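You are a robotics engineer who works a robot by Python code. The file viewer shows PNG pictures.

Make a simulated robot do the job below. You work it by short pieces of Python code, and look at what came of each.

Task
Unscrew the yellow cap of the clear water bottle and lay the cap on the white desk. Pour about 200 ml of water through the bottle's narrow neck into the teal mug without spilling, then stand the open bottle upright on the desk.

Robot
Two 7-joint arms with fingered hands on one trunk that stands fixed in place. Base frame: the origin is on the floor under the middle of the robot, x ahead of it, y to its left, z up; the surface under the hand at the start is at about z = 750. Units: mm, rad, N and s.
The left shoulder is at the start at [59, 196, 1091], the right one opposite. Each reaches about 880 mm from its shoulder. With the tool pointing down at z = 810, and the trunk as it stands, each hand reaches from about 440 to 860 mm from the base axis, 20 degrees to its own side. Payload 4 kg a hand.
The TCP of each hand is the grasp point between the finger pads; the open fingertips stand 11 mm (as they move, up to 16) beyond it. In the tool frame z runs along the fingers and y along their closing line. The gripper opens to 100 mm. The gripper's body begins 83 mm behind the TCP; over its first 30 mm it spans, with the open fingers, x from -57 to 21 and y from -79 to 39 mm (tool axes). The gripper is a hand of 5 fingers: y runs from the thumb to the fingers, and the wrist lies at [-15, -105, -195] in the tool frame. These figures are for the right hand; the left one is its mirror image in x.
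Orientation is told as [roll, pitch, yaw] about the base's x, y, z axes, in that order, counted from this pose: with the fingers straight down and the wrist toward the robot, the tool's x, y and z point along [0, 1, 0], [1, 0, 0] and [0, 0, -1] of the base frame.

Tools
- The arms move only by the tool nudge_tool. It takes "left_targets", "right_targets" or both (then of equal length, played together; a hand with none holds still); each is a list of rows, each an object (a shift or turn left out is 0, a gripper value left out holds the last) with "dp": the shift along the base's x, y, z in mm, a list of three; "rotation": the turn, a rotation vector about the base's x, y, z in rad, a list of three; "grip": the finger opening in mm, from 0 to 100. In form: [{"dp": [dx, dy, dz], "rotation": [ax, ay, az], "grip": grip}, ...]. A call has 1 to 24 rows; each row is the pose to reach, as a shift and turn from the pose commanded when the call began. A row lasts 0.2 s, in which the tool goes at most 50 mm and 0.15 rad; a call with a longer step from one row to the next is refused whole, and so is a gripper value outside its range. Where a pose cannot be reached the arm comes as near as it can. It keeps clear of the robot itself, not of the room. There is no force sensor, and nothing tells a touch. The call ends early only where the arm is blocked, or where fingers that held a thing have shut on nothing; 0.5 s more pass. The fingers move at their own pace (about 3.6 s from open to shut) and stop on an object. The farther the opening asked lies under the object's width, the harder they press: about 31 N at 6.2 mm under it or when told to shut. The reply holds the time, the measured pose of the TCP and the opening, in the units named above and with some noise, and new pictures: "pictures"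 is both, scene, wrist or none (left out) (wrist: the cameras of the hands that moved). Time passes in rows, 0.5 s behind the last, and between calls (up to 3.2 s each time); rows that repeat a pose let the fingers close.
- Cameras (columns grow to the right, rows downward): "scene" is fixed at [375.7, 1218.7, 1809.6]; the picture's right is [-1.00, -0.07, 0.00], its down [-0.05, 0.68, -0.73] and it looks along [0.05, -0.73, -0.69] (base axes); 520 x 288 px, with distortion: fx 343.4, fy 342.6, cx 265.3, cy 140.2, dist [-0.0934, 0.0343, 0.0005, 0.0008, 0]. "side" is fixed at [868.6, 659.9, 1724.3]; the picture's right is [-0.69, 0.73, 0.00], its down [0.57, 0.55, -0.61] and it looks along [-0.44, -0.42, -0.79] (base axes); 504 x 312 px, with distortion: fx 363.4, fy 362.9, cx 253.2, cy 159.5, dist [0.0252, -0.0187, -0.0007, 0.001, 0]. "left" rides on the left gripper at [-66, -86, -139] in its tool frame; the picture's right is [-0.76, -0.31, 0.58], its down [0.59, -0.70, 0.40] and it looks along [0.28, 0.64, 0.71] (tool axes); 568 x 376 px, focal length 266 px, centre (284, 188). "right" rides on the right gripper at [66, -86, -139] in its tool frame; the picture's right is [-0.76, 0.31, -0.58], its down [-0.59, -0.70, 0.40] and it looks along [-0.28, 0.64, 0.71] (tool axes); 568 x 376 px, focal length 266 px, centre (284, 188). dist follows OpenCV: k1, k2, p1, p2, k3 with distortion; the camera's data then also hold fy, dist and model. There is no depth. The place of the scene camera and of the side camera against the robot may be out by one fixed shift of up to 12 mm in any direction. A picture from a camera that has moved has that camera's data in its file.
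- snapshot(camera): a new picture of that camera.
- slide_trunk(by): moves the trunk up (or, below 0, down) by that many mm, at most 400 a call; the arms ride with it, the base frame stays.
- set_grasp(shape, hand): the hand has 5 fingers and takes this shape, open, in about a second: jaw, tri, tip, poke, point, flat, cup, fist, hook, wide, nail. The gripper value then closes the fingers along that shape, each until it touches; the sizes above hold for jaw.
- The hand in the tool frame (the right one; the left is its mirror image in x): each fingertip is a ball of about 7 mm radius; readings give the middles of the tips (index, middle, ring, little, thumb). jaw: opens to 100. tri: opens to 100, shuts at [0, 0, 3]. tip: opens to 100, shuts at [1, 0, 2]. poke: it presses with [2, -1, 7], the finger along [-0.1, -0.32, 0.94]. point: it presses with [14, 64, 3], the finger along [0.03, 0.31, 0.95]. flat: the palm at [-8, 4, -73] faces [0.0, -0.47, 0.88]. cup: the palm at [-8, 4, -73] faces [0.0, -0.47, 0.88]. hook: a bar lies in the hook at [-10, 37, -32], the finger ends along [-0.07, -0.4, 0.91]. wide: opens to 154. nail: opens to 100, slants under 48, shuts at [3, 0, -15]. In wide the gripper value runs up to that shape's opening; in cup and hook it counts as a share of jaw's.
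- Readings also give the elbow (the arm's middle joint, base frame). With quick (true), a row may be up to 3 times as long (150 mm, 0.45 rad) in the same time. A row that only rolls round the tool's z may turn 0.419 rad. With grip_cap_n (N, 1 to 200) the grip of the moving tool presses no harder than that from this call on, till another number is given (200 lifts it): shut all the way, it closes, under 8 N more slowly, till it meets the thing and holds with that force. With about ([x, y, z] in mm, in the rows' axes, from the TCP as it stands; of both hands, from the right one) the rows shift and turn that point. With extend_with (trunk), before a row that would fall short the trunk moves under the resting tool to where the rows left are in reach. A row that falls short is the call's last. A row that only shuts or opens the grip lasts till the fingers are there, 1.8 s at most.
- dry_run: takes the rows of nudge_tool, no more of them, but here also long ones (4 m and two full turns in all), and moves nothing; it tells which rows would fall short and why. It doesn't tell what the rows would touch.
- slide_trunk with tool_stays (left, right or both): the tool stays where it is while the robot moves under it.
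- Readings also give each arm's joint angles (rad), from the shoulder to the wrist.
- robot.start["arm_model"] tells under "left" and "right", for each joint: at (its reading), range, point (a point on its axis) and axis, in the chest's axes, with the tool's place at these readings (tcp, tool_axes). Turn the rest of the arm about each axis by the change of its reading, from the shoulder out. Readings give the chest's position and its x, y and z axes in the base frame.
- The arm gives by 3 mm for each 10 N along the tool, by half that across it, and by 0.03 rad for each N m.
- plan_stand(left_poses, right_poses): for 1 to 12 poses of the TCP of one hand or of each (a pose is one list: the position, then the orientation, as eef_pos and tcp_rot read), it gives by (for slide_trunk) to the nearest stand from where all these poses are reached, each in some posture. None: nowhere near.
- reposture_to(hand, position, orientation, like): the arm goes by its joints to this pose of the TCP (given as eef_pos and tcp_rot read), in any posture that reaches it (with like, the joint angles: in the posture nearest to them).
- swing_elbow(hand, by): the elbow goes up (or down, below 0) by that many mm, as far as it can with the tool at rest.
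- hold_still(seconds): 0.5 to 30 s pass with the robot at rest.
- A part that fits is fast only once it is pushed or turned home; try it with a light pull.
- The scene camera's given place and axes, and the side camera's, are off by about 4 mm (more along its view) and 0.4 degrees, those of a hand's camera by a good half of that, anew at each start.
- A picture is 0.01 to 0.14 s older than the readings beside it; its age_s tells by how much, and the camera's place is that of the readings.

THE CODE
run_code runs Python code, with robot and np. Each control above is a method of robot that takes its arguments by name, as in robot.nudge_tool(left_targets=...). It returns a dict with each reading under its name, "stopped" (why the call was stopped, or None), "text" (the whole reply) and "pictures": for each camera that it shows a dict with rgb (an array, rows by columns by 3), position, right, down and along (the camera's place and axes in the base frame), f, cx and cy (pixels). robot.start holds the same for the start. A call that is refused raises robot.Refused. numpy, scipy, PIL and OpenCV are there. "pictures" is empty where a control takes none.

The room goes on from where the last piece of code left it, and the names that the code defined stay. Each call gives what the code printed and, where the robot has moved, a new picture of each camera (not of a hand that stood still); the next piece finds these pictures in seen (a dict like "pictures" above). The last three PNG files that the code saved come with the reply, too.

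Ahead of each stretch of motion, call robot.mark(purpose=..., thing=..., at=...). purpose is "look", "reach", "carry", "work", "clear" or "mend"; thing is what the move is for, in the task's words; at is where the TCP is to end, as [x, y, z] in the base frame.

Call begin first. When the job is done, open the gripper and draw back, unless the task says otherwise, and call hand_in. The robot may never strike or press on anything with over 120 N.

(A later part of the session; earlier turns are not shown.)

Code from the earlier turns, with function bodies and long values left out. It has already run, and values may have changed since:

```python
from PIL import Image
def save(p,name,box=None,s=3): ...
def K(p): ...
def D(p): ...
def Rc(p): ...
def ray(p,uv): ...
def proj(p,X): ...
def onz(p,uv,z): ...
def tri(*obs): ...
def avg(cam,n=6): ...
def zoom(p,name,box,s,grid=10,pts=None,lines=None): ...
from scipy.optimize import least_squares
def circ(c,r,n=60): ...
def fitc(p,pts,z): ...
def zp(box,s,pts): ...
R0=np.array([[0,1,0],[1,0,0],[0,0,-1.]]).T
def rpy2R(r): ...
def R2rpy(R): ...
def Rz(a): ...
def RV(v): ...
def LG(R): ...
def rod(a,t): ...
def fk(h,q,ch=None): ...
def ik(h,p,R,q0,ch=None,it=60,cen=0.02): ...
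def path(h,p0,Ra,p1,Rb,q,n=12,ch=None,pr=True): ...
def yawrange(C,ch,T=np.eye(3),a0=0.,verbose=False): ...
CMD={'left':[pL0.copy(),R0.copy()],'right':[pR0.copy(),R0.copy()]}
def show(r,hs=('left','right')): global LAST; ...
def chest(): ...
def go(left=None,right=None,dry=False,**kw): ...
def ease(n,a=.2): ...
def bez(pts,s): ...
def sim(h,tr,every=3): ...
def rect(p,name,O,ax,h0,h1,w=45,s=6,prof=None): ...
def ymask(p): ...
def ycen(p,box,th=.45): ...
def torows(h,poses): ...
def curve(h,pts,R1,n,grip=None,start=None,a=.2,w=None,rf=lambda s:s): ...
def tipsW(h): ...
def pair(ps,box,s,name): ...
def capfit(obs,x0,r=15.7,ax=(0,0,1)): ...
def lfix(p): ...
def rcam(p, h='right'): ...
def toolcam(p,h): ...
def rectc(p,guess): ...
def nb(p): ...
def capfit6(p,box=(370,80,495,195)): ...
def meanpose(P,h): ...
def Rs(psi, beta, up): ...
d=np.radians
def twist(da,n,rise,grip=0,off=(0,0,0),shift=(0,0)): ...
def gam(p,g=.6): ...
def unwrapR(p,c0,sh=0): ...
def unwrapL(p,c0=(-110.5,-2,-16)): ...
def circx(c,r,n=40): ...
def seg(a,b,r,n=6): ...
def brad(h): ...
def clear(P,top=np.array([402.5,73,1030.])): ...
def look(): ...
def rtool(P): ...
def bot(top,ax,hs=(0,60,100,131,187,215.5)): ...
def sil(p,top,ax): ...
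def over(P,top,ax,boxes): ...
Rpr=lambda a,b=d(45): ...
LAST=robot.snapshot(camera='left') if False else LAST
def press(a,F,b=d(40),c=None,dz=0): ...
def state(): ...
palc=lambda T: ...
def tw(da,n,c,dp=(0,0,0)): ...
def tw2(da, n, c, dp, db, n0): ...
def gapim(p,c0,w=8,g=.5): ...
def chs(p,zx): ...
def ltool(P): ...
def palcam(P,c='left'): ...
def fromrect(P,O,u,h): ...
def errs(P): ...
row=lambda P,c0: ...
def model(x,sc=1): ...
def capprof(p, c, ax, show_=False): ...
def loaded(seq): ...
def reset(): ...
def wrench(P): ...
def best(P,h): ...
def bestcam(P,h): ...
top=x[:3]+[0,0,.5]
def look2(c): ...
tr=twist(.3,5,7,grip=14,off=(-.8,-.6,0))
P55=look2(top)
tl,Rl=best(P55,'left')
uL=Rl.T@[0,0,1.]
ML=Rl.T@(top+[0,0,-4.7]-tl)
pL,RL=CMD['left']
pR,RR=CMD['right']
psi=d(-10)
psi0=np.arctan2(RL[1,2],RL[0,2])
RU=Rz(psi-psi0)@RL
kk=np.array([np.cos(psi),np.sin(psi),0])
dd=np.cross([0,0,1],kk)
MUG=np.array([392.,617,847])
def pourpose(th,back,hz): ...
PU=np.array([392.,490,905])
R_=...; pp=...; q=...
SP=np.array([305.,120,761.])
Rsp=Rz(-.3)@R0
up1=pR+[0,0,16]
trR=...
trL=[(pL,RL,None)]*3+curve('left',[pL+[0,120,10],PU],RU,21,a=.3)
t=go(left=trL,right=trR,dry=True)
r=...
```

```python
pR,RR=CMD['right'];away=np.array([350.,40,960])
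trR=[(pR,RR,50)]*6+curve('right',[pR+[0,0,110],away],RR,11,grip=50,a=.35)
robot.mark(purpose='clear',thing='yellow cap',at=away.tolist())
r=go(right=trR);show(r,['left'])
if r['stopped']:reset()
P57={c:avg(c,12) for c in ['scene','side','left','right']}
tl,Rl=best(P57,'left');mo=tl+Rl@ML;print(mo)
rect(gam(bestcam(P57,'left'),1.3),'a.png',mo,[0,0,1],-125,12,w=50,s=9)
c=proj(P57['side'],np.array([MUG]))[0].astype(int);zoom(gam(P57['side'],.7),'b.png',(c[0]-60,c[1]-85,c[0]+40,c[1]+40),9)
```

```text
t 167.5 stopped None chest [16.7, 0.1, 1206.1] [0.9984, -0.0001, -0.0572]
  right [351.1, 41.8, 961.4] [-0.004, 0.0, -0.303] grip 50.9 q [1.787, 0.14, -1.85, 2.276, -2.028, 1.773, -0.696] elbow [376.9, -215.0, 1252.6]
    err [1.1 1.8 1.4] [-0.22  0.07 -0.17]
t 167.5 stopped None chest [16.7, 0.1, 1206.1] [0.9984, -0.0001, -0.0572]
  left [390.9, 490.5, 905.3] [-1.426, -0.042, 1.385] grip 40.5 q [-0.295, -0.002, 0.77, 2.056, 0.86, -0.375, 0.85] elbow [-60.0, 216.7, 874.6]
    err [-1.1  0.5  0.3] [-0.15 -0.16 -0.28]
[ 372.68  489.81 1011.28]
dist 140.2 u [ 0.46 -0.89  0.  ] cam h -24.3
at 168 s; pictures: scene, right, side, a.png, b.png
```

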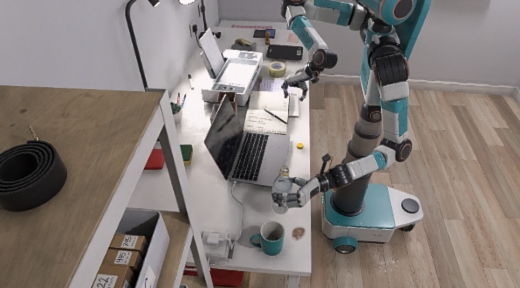

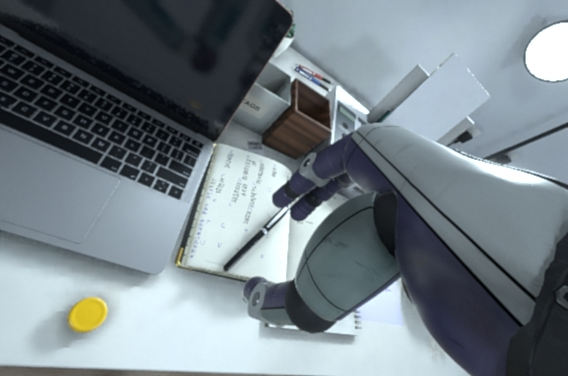

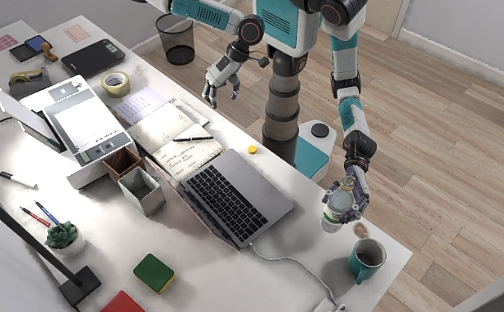

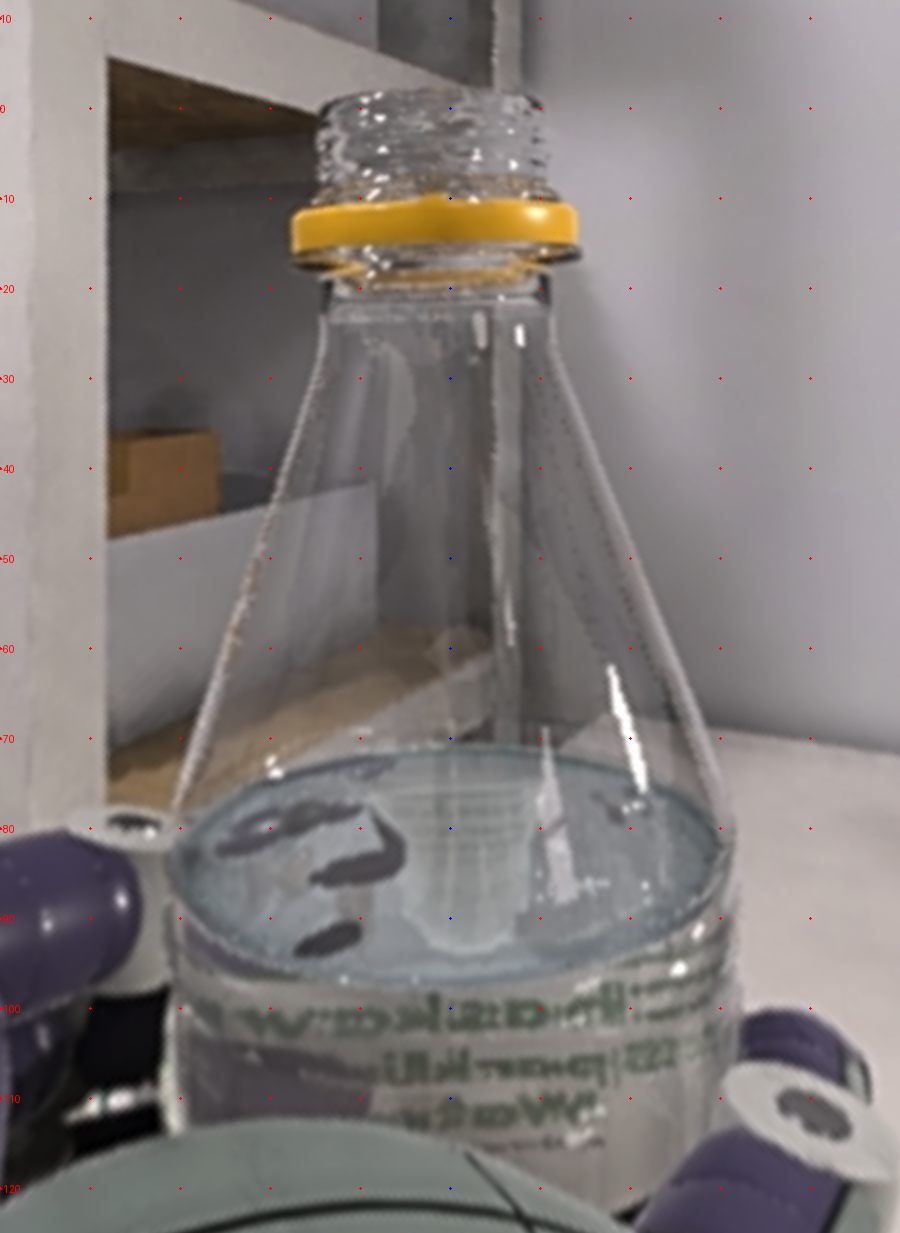

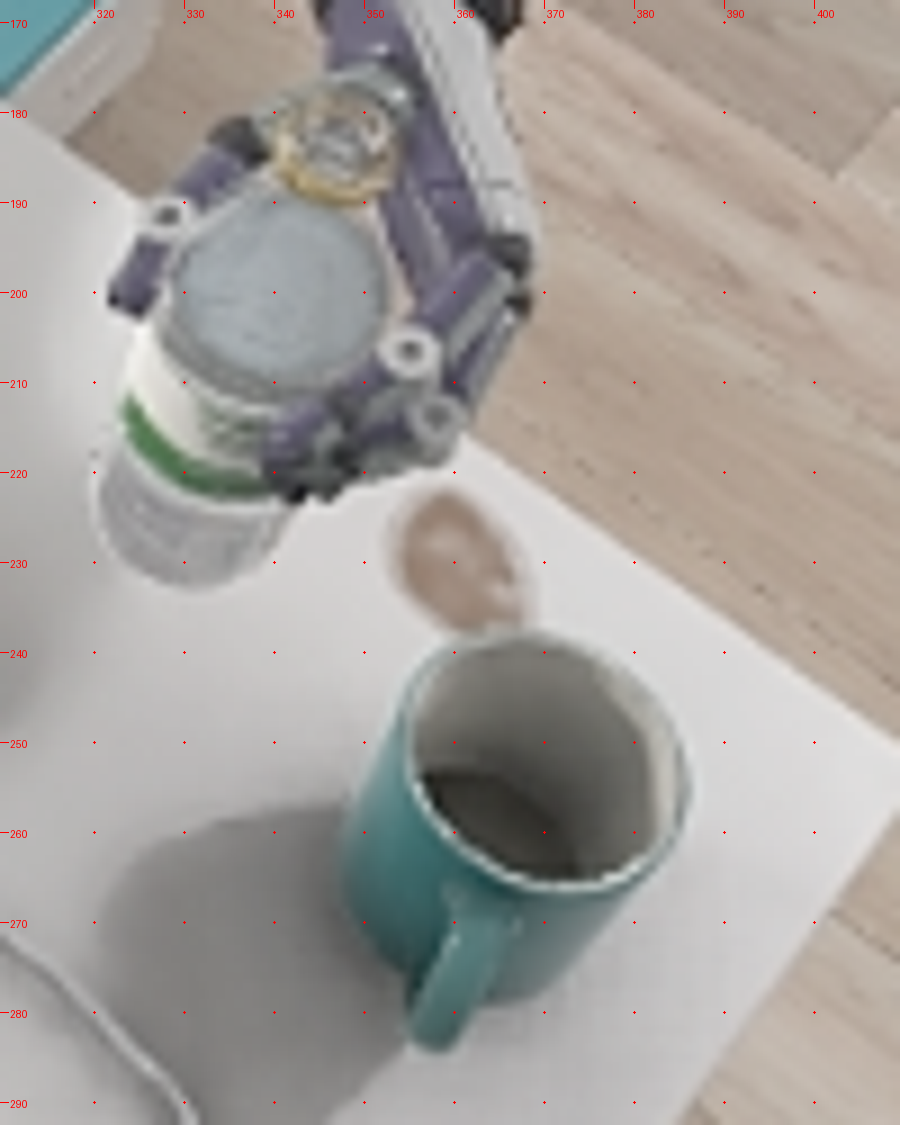

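```python
def rin(s,rb=30.2): return np.interp(s,[-213,-208,-82,-26,0],[rb-5,rb,rb,11.3,10.8])
SS=np.arange(-212.75,0,.5)
def vol(th,zl,rb=30.2):
    # volume under the level zl (height above the mouth's centre) at tilt th
    r=rin(SS,rb);y=np.clip((zl-SS*np.cos(th))/max(1e-6,np.sin(th))/r,-1,1);return np.sum(r**2*(np.arcsin(y)+np.pi/2+y*np.sqrt(1-y*y)))*.5/1000
V0=vol(0,-81.2);print('V0',V0,'full',vol(0,0))
for th in range(72,94,2):print(th,round(V0-vol(d(th),-10.8*np.sin(d(th))),0),end=' | ')
tl,Rl=best(P57,'left');v=np.array([-.46,.89,0]);ML=Rl.T@(mo+1.7*v-tl);uL=Rl.T@(np.array([0,0,1.])+.016*v);uL/=np.linalg.norm(uL);print('\n',ML,uL)
a_=RU@uL;RU2=RV(np.cross(a_,[0,0,1]))@RU;print(np.degrees(a_[:2]))
def pourpose(th,back,hz):
    R=RV(-th*kk)@RU2;low=np.cos(th)*dd-np.sin(th)*np.array([0,0,1]);lip=MUG-back*dd+[0,0,hz]
    return lip-11*low-R@ML,R
def mugclear(P):
    m=P[0]+P[1]@ML;a=P[1]@uL;X=np.vstack([circ([MUG[0],MUG[1],z],40) for z in np.arange(MUG[2],750,-8)]);s=np.clip((X-m)@a,-215,0);rad=np.linalg.norm(X-m-((X-m)@a)[:,None]*a,axis=1)
    hs=np.arange(0,213,2.);D_=np.hypot(np.maximum(0,rad[:,None]-brad(hs)),((X-m)@a)[:,None]-(hs-212.5));return round(D_.min(),1),round((m-215*a)[2]-32*np.sqrt(1-a[2]**2),0)
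pL,RL=CMD['left'];P66=pourpose(d(66),12,42)
trL=curve('left',[pL+[0,10,-5],P66[0]],P66[1],16,a=.3)
for P in trL[::2]+trL[-1:]:print(P[0].round(),mugclear(P))
t=go(left=trL+[pourpose(d(th),7,hz) for th,hz in ((74,26),(82,20),(92,16))],dry=True)
```

```text
V0 375.94083875424695 full 464.06776065519324
72 -48.0 | 74 -35.0 | 76 -18.0 | 78 6.0 | 80 39.0 | 82 79.0 | 84 123.0 | 86 168.0 | 88 213.0 | 90 256.0 | 92 296.0 | 
 [-102.28    2.26  -33.45] [-0.99  0.05 -0.15]
[-0.28  0.63]
[392. 490. 905.] (np.float64(57.3), np.float64(795.0))
[392. 493. 902.] (np.float64(58.5), np.float64(791.0))
[392. 497. 895.] (np.float64(59.7), np.float64(782.0))
[391. 499. 885.] (np.float64(56.3), np.float64(775.0))
[391. 501. 875.] (np.float64(46.9), np.float64(773.0))
[390. 502. 866.] (np.float64(36.9), np.float64(775.0))
[390. 503. 857.] (np.float64(26.1), np.float64(779.0))
[390. 504. 853.] (np.float64(19.3), np.float64(782.0))
[390. 504. 853.] (np.float64(18.4), np.float64(782.0))
every row is in reach
at 168 s; pictures: scene, side
```

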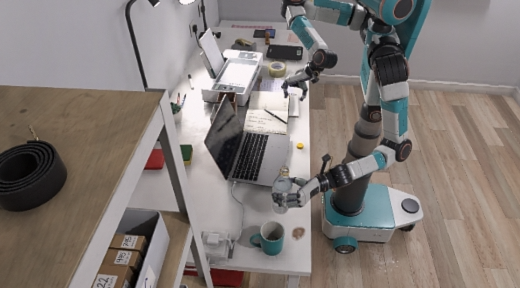

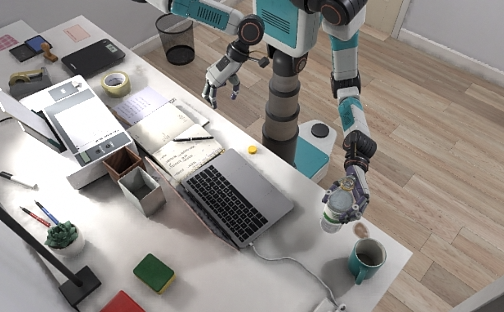

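```python
robot.mark(purpose='work',thing='clear water bottle',at=P66[0].tolist())
r=go(left=trL);print(r['left_fingertips'])
if r['stopped']:reset()
def look3():
    P={c:avg(c,8) for c in ['scene','side','left']};q=bestcam(P,'left');t,R=best(P,'left');m=t+R@ML;a=R@uL;print('mouth',m,'tilt',np.degrees(np.arccos(a[2])).round(2))
    T=RV(np.cross([0,0,1],a)/np.linalg.norm(a[:2])*np.arccos(a[2]))
    zoom(gam(q,.8),'a.png',(200,0,568,300),4,grid=20,lines=[proj(q,circ(MUG,38)),proj(q,m+circ([0,0,0],12.5)@T.T)])
    c=proj(P['side'],np.array([MUG]))[0].astype(int);A=Image.fromarray(gam(P['side'],.7)['rgb']).crop((c[0]-80,c[1]-70,c[0]+35,c[1]+40)).resize((920,880),Image.BICUBIC)
    c=proj(P['scene'],np.array([MUG]))[0].astype(int);B=Image.fromarray(gam(P['scene'],.7)['rgb']).crop((c[0]-45,c[1]-65,c[0]+55,c[1]+45)).resize((800,880),Image.BICUBIC)
    Image.fromarray(np.hstack([np.array(A),np.array(B)])).save('b.png');return P
P58=look3()
```

```text
t 171.1 stopped None chest [17.6, 0.8, 1204.3] [0.9983, -0.0001, -0.0576]
  left [388.3, 504.1, 851.9] [-1.437, 1.1, 1.375] grip 40.7 q [-0.33, 0.304, 0.798, 1.93, 1.026, -1.023, 1.909] elbow [-65.0, 319.8, 896.1]
    err [-1.28  0.51 -0.89] [-0.16 -0.16  0.01]
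[[-6.3, 30.4, 3.7], [10.7, 27.9, 4.3], [26.6, 29.6, -0.2], [42.4, 30.6, -11.7], [-1.0, -31.3, 2.7]]
mouth [387.61 601.75 897.88] tilt 66.12
at 171 s; pictures: scene, left, side, a.png, b.png
```

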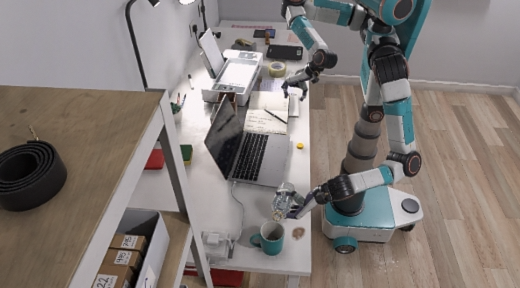

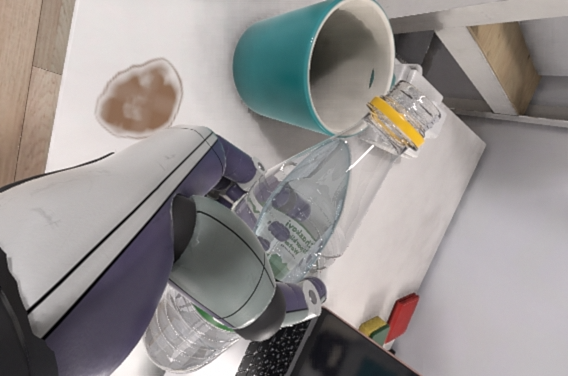

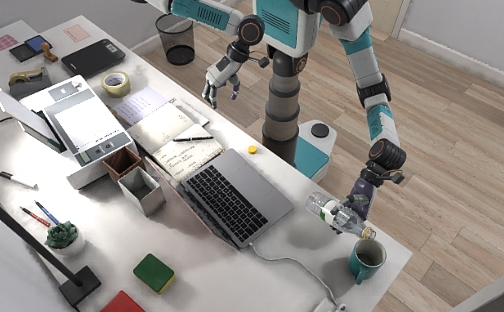

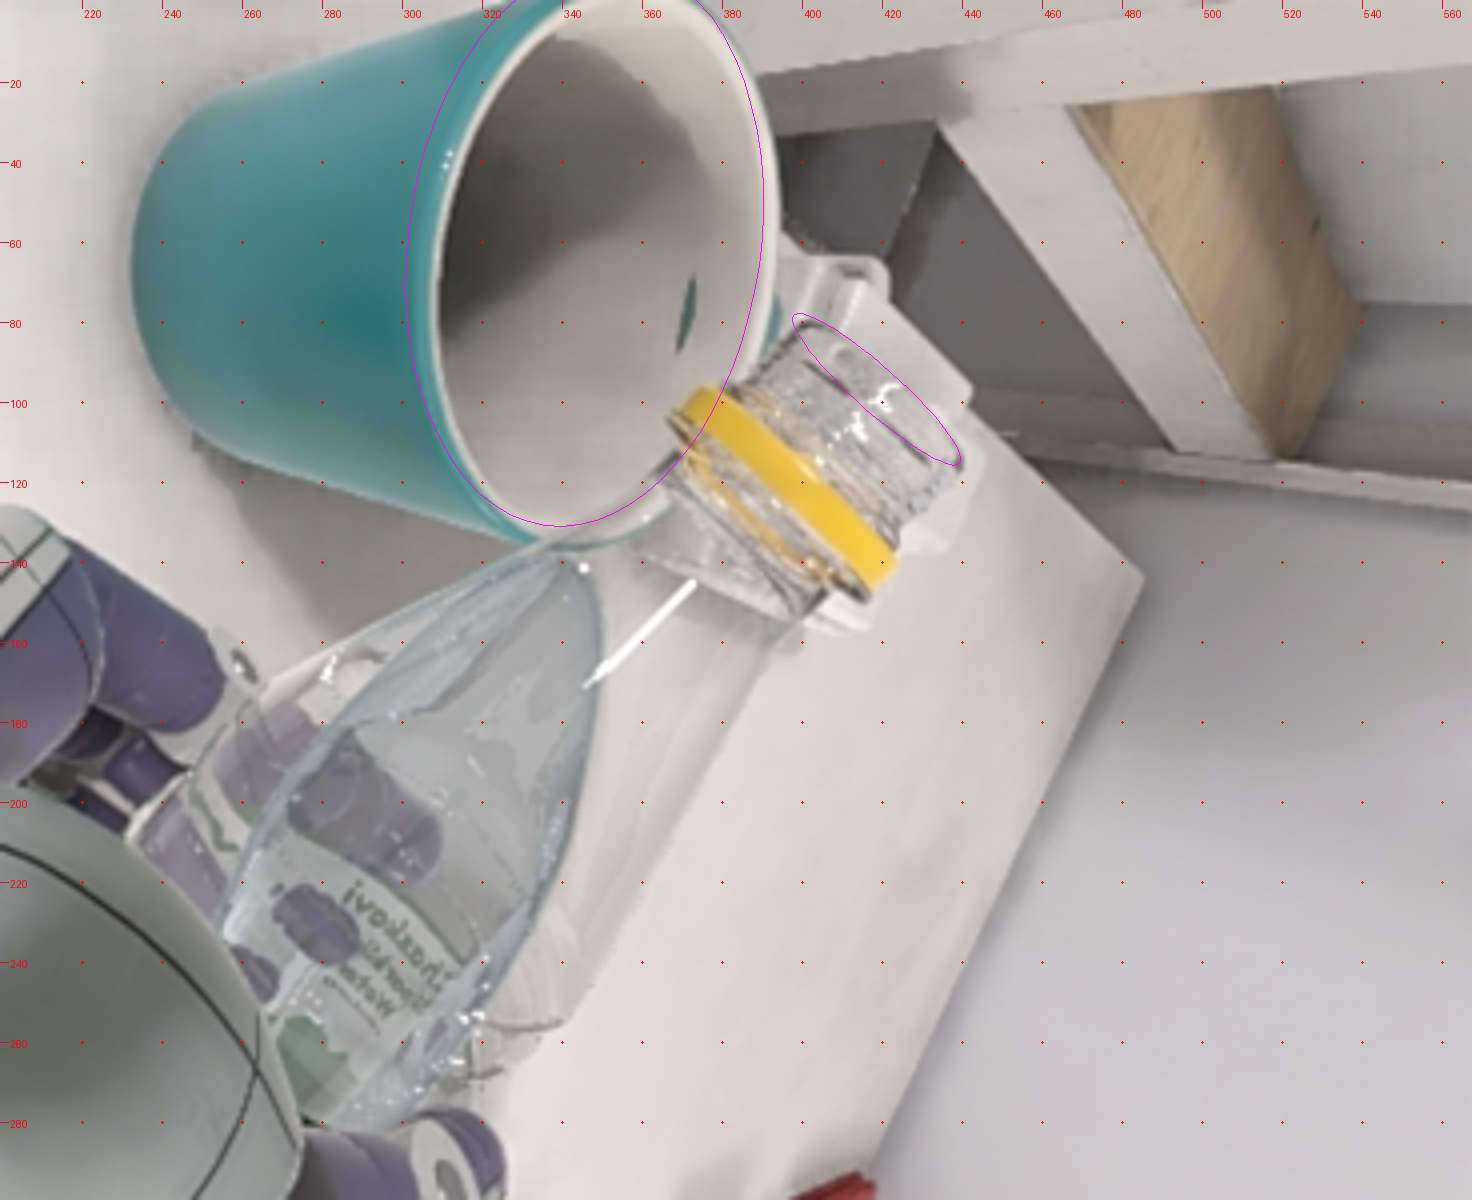

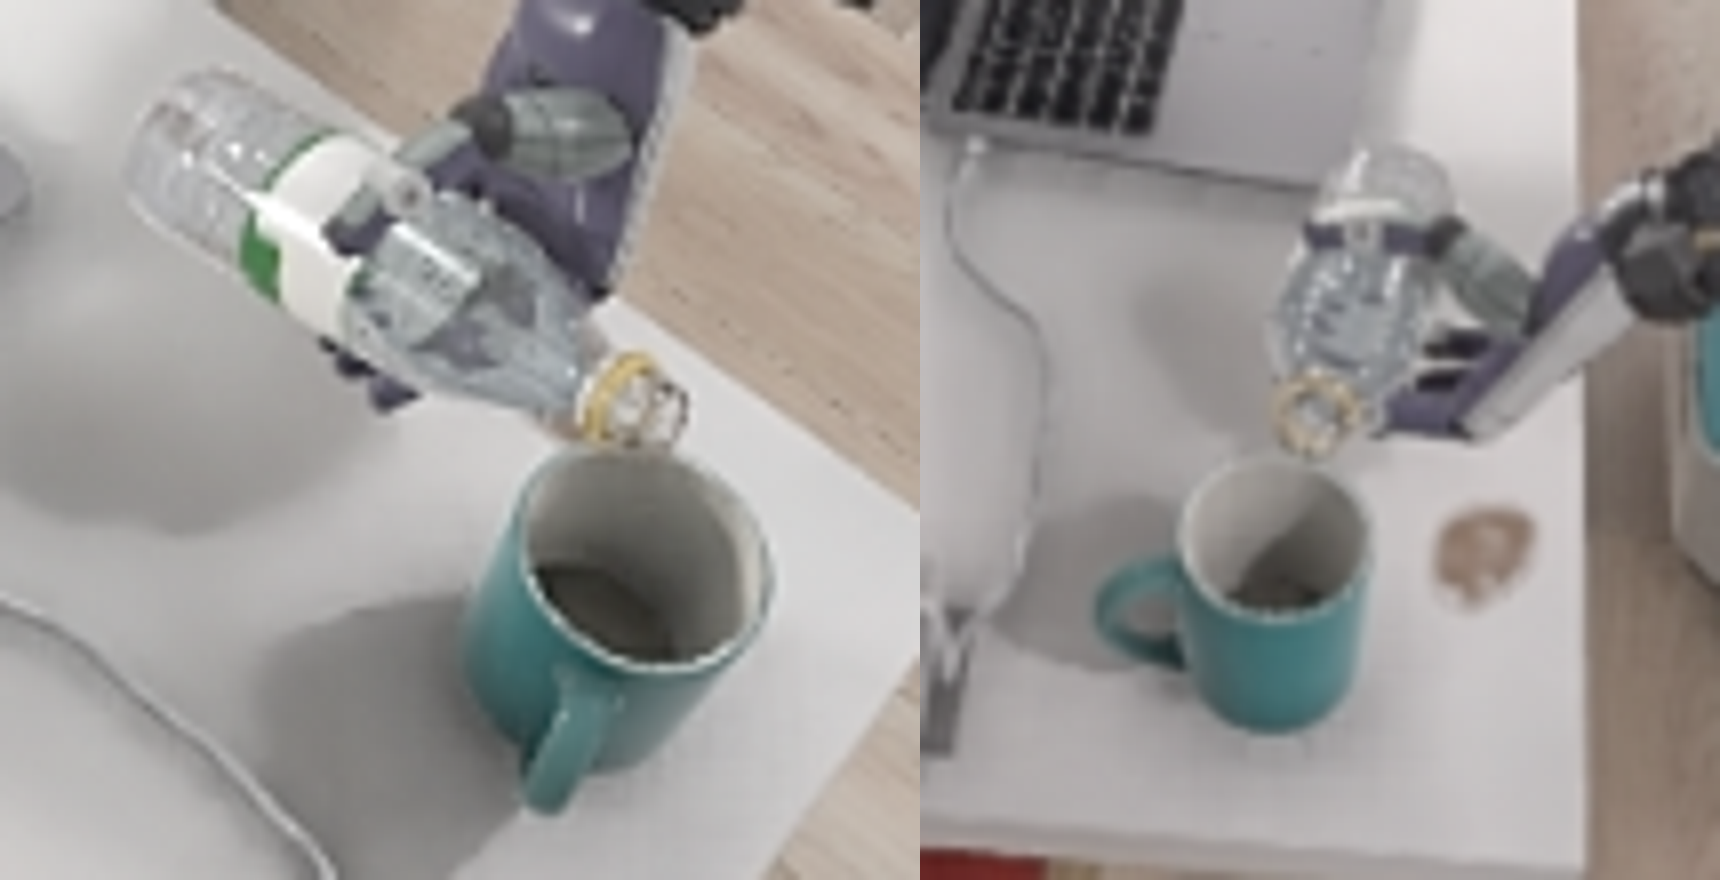

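```python
q=bestcam(P58,'left');t,R=best(P58,'left');m=t+R@ML;a=R@uL;ring=m-14*a
cs=proj(P58['side'],np.array([MUG]))[0].astype(int);cc=proj(P58['scene'],np.array([MUG]))[0].astype(int)
fs=lambda L:(np.array(L,float)+.5)/8-.5+[cs[0]-80,cs[1]-70];fc=lambda L:(np.array(L,float)-[920,0]+.5)/8-.5+[cc[0]-45,cc[1]-65];fl=lambda L:(np.array(L,float)+.5)/4-.5+[200,0]
def calib(p,uv,X):
    o_,dv=ray(p,uv);w=X-o_;sh=w-dv*(w@dv);p=dict(p);p['position']=p['position']+sh;print('shift',sh);return p
sdc=calib(P58['side'],fs([(620,398)])[0],ring);scc=calib(P58['scene'],fc([(1318,410)])[0],ring)
obs=[(q,fl([(437,300),(445,215),(475,110),(510,45),(555,3),(700,8),(745,75),(770,170),(774,250),(760,340),(440,380),(455,450),(490,510),(540,535),(590,538)])),
(sdc,fs([(527,520),(535,570),(570,625),(620,660),(680,668),(735,645),(762,590),(750,535),(710,480),(560,462)])),
(scc,fc([(1183,530),(1195,580),(1240,612),(1290,617),(1340,590),(1368,540),(1355,490),(1200,485),(1245,458)]))]
def cfit3(obs,x0):
    o=least_squares(lambda x:[np.linalg.norm(onz(p,uv,x[2])[:2]-x[:2])-x[3] for p,L in obs for uv in L],x0);return o.x,np.std(o.fun)
print(cfit3(obs,[392,617,847,37]),cfit3(obs[:2],[392,617,847,37]),cfit3(obs[::2],[392,617,847,37]))
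MG=cfit3(obs,[392,617,847,37])[0]
# inner floor edge (side, scene) and outer foot (left)
for z in (754,758,762,766):print(z,[np.linalg.norm(onz(p,uv,z)[:2]-MG[:2]).round(1) for p,L in ((sdc,fs([(545,567),(585,568),(625,585),(655,612),(672,650)])),(scc,fc([(1240,590),(1275,577),(1310,583)]))) for uv in L])
for z in (752,756):print('foot',z,[np.linalg.norm(onz(q,uv,z)[:2]-MG[:2]).round(1) for uv in fl([(132,260),(145,180),(145,350),(200,105),(200,435)])])
rect(gam(q,.8),'a.png',[MG[0],MG[1],MG[2]],[0,0,1],-130,30,w=55,s=6)
# water surface in the tilted bottle
from scipy.optimize import brentq
def surf(m,a,zl):
    e1=np.cross(a,[0,0,1]);e1/=np.linalg.norm(e1);e2=np.cross(e1,a);y=(zl-SS*a[2])/e2[2];ok=np.abs(y)<rin(SS);w=np.sqrt(rin(SS)[ok]**2-y[ok]**2);C_=m+SS[ok,None]*a+y[ok,None]*e2
    return np.vstack([C_+w[:,None]*e1,(C_-w[:,None]*e1)[::-1]])
zl=brentq(lambda z:vol(np.arccos(a[2]),z)-V0,-100,20);print(zl)
zoom(gam(q,1.2),'b.png',(130,70,450,376),4,grid=0,lines=[proj(q,surf(m,a,zl))]+[proj(q,L) for L in sil(q,m+3*a,a)])
```

```text
shift [ 7.49  5.35 -4.94]
shift [ 4.37 -0.76  0.55]
(array([398.98, 617.87, 845.13,  37.91]), np.float64(1.499751685532492)) (array([398.34, 618.04, 845.23,  37.87]), np.float64(1.4813890091009447)) (array([399.88, 617.13, 844.54,  38.52]), np.float64(0.942116522455492))
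754 [np.float64(33.5), np.float64(34.9), np.float64(35.8), np.float64(36.4), np.float64(35.4), np.float64(32.4), np.float64(35.3), np.float64(35.8)]
758 [np.float64(31.9), np.float64(32.8), np.float64(33.7), np.float64(34.4), np.float64(33.9), np.float64(30.4), np.float64(32.9), np.float64(33.6)]
762 [np.float64(30.4), np.float64(30.8), np.float64(31.6), np.float64(32.5), np.float64(32.4), np.float64(28.3), np.float64(30.5), np.float64(31.5)]
766 [np.float64(29.0), np.float64(28.9), np.float64(29.5), np.float64(30.6), np.float64(31.1), np.float64(26.3), np.float64(28.1), np.float64(29.3)]
foot 752 [np.float64(38.5), np.float64(38.7), np.float64(39.1), np.float64(38.1), np.float64(39.9)]
foot 756 [np.float64(40.4), np.float64(40.4), np.float64(40.9), np.float64(38.9), np.float64(40.8)]
dist 140.8 u [ 0.38 -0.93  0.  ] cam h 121.5
-28.713279667000588
at 171 s; pictures: a.png, b.png
```

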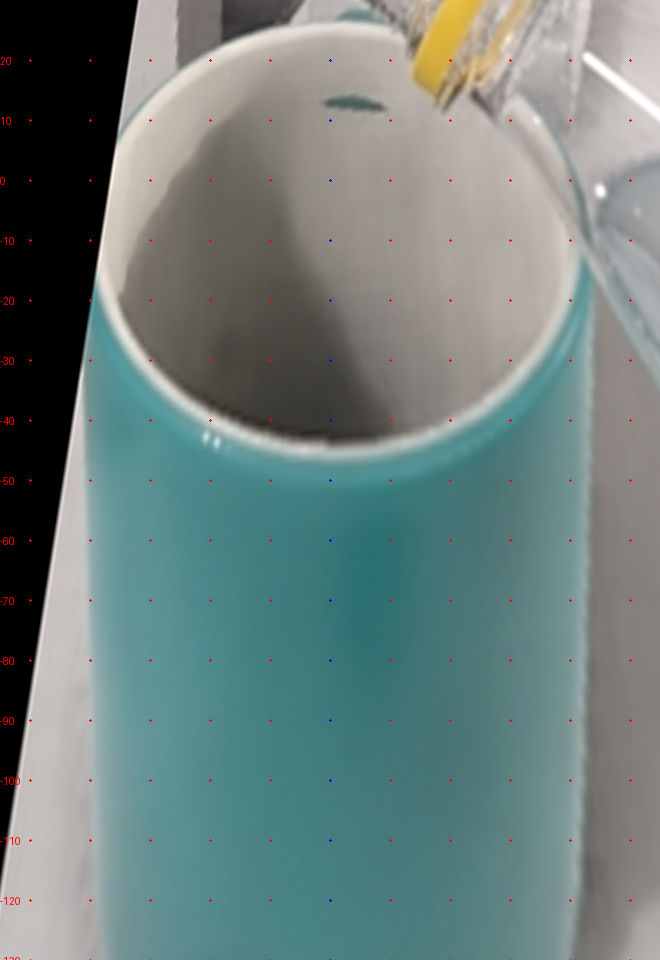

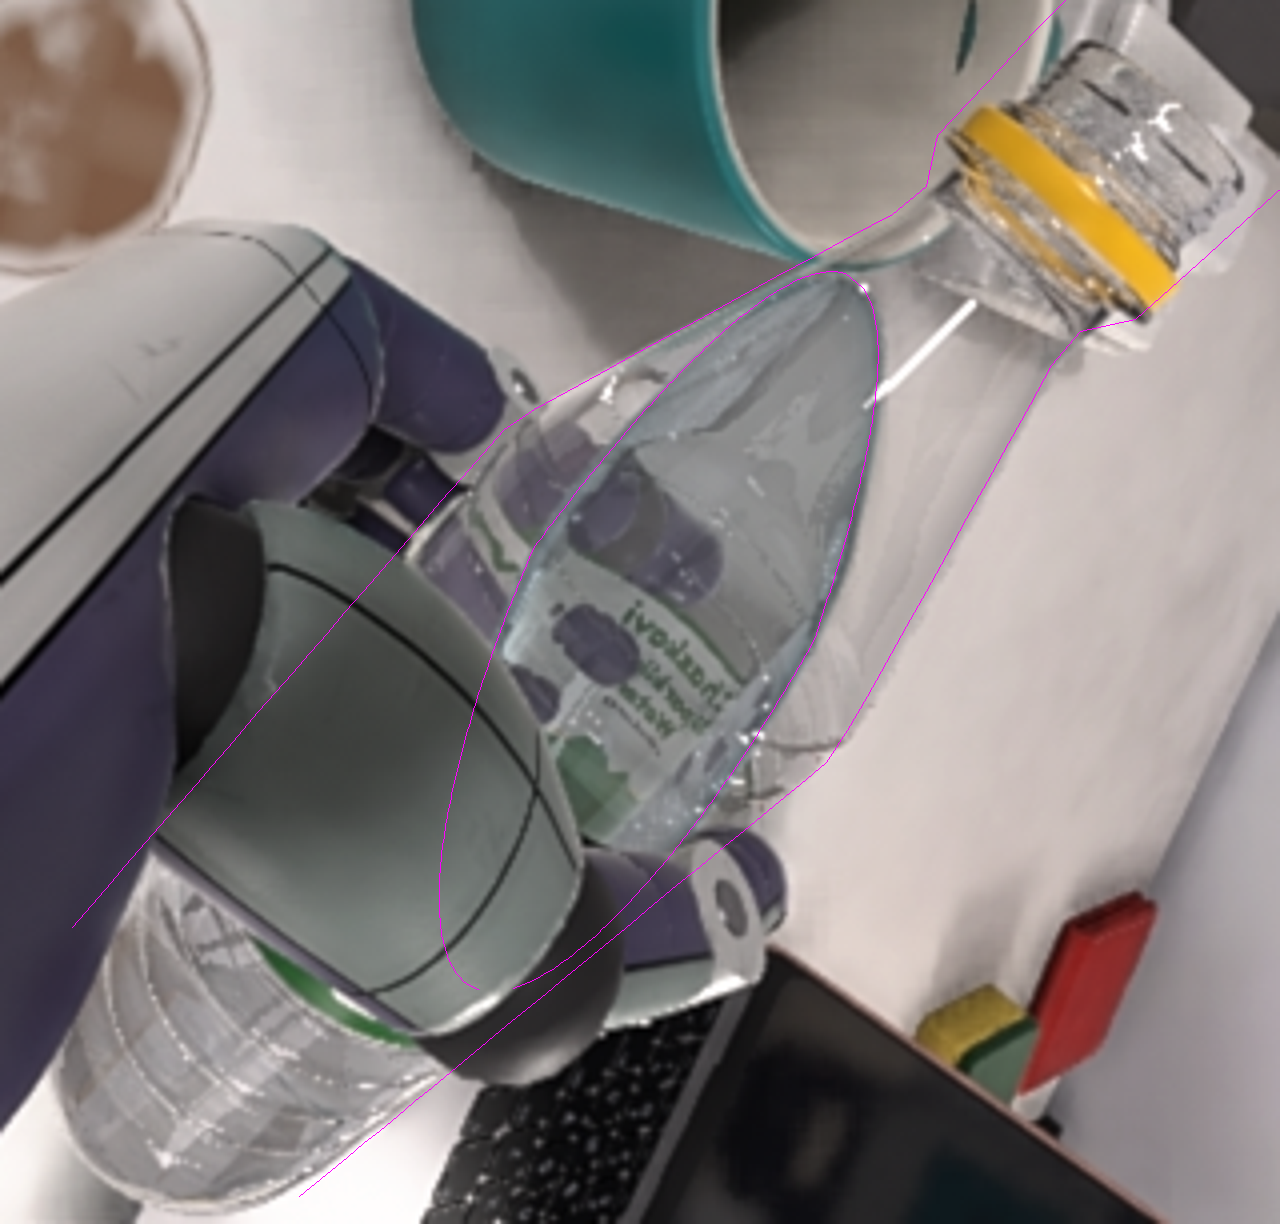

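```python
MUG=np.array([398.5,617.5,845.5]);eL=np.array([1.2,-.5,.7])
def pp_(th):
    p,R=pourpose(d(th),np.interp(th,[66,76,86],[12,8,9]),np.interp(th,[66,76,82,88,95],[43,27,21,16,14]));return (p+eL,R,None)
dp0=CMD['left'][0]-pp_(66)[0]
ths=[67,69,71.5,73.7,75.3,76.4]+list(np.linspace(77.1,84,18))
trA=[(pp_(th)[0]+dp0*max(0,1-(i+1)/4),pp_(th)[1],None) for i,th in enumerate(ths)]
trB=[pp_(th) for th in np.linspace(84.4,86.3,6)]
print([mugclear(P)[0] for P in (trA+trB)[::3]])
t=go(left=trA,dry=True);LOG=[]
if t.startswith('every') and min(mugclear(P)[0] for P in trA+trB)>7:
    robot.mark(purpose='work',thing='water into the teal mug',at=trB[-1][0].tolist())
    r=go(left=trA,pictures='both');LOG.append(r)
    if not r['stopped']:r=go(left=trB,pictures='both');LOG.append(r)
    if r['stopped']:reset()
    print(r['left_fingertips'],list(r['pictures']))
    pair([gam(x['pictures']['left'],.8) for x in LOG],(220,0,460,290),3,'c.png')
```

```text
[np.float64(19.8), np.float64(14.5), np.float64(12.6), np.float64(12.5), np.float64(12.3), np.float64(12.1), np.float64(12.0), np.float64(11.9), np.float64(11.8), np.float64(11.7)]
every row is in reach
t 176.3 stopped None chest [17.7, 0.8, 1204.3] [0.9983, -0.0001, -0.0577]
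  left [397.1, 501.4, 861.5] [-1.448, 1.414, 1.368] grip 36.6 q [-0.274, 0.377, 0.82, 1.866, 1.178, -1.213, 2.112] elbow [-43.6, 343.3, 903.6]
    err [ 0.36  0.85 -0.53] [-0.1   0.13  0.23]
t 178.5 stopped None chest [17.6, 0.8, 1204.3] [0.9983, -0.0001, -0.0576]
  left [396.2, 500.5, 865.7] [-1.511, 1.451, 1.304] grip 36.6 q [-0.271, 0.382, 0.829, 1.857, 1.208, -1.234, 2.128] elbow [-43.4, 343.7, 899.7]
    err [-0.5   0.2   1.31] [-0.01 -0.26  0.14]
[[-5.9, 28.1, 2.6], [11.5, 23.6, 5.2], [27.3, 27.1, 0.4], [42.6, 25.2, -11.7], [-3.8, -32.0, 2.7]] ['scene', 'left']
at 179 s; pictures: scene, left, side, c.png
```

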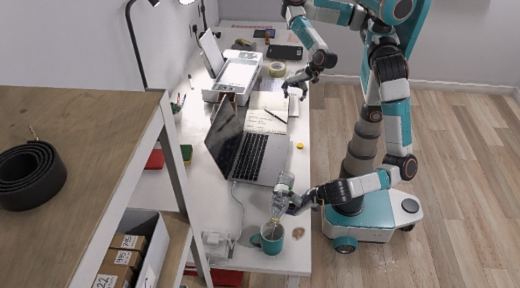

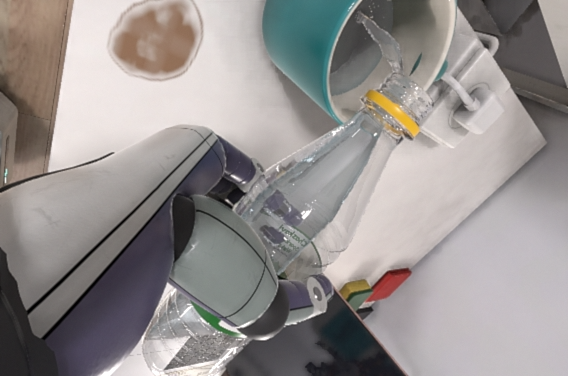

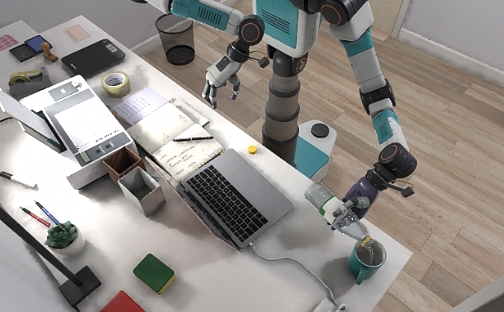

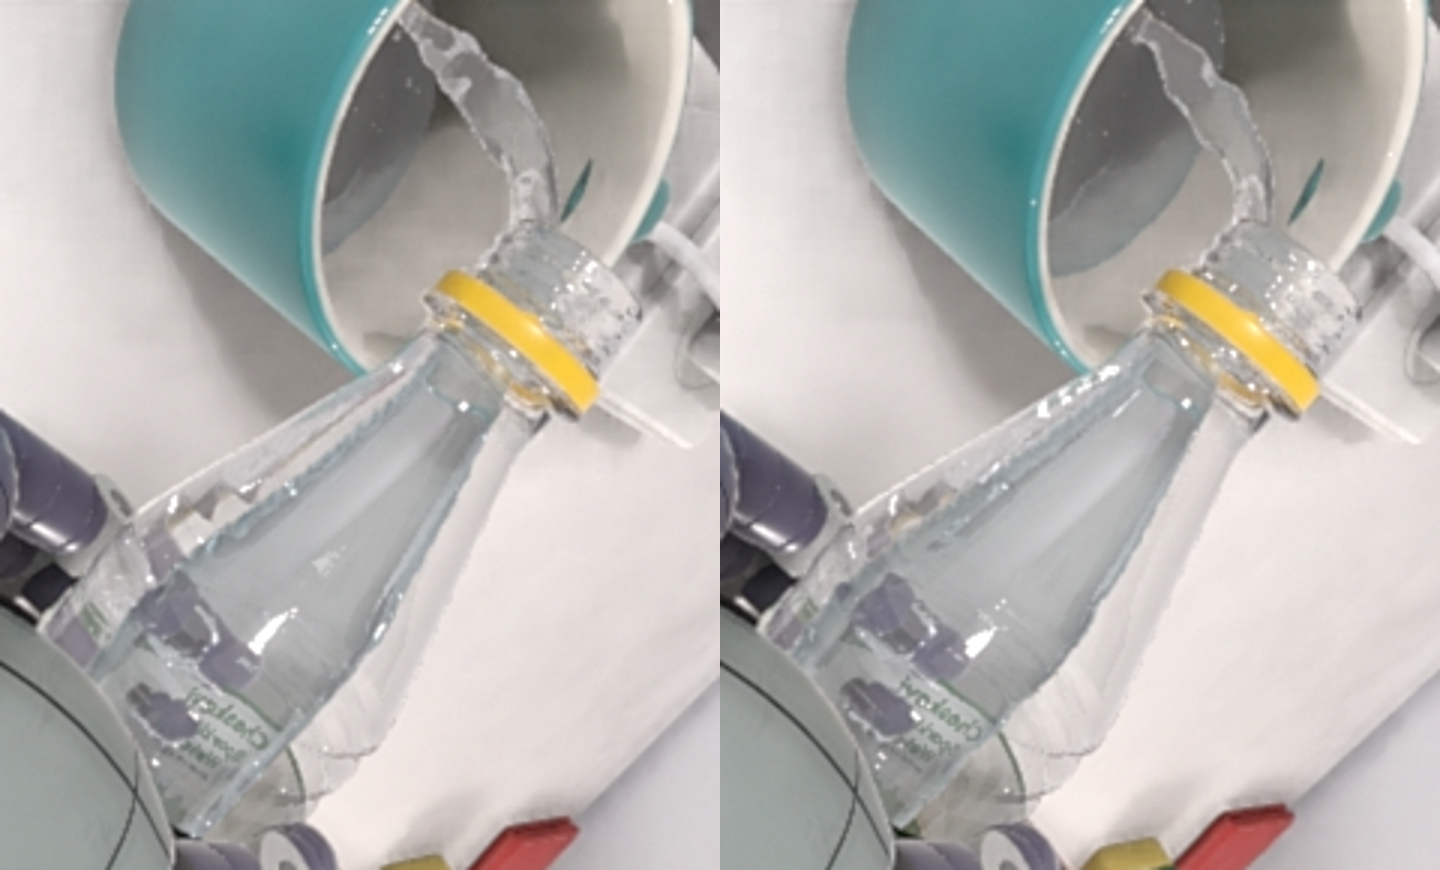

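```python
P59=dict(seen);print([(k,v.get('age_s')) for k,v in P59.items()],[(x['time'],x['pictures']['left'].get('age_s')) for x in LOG])
q=bestcam(P59,'left');t,R=best(P59,'left');m=t+R@ML;a=R@uL;print(m,np.degrees(np.arccos(a[2])))
rm=lambda z:np.interp(z,[756,845],[34.8,36.8])
def mugvol(z): zz=np.linspace(756,z,50);return np.trapezoid(np.pi*rm(zz)**2,zz)/1000 if hasattr(np,'trapezoid') else np.trapz(np.pi*rm(zz)**2,zz)/1000
print([(z,round(mugvol(z))) for z in (780,790,800,810)])
ims=[]
for P in (LOG[0]['pictures'],LOG[1]['pictures'],P59):
    p=P['left'];zoom(gam(p,.7),'a.png',(310,0,470,130),4,grid=0,lines=[proj(p,circ([MUG[0],MUG[1],z],rm(z))) for z in (780,790,800,810)]+[proj(p,circ(MUG,38))]);ims.append(np.array(Image.open('a.png')))
Image.fromarray(np.hstack(ims)).save('a.png')
zoom(gam(q,1.2),'b.png',(130,60,450,376),4,grid=20,lines=[proj(q,L) for L in sil(q,m+3*a,a)])
pair([gam(P58['side'],.8),gam(P59['side'],.8)],(295,175,400,290),8,'c.png')
```

```text
[('scene', 0.03), ('right', 0.045), ('left', 0.024), ('side', 0.036)] [(176.3, 0.055), (178.5, 0.054)]
[396.13 607.55 874.71] 86.29532726576953
[(780, 93), (790, 132), (800, 172), (810, 213)]
at 179 s; pictures: a.png, b.png, c.png
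```

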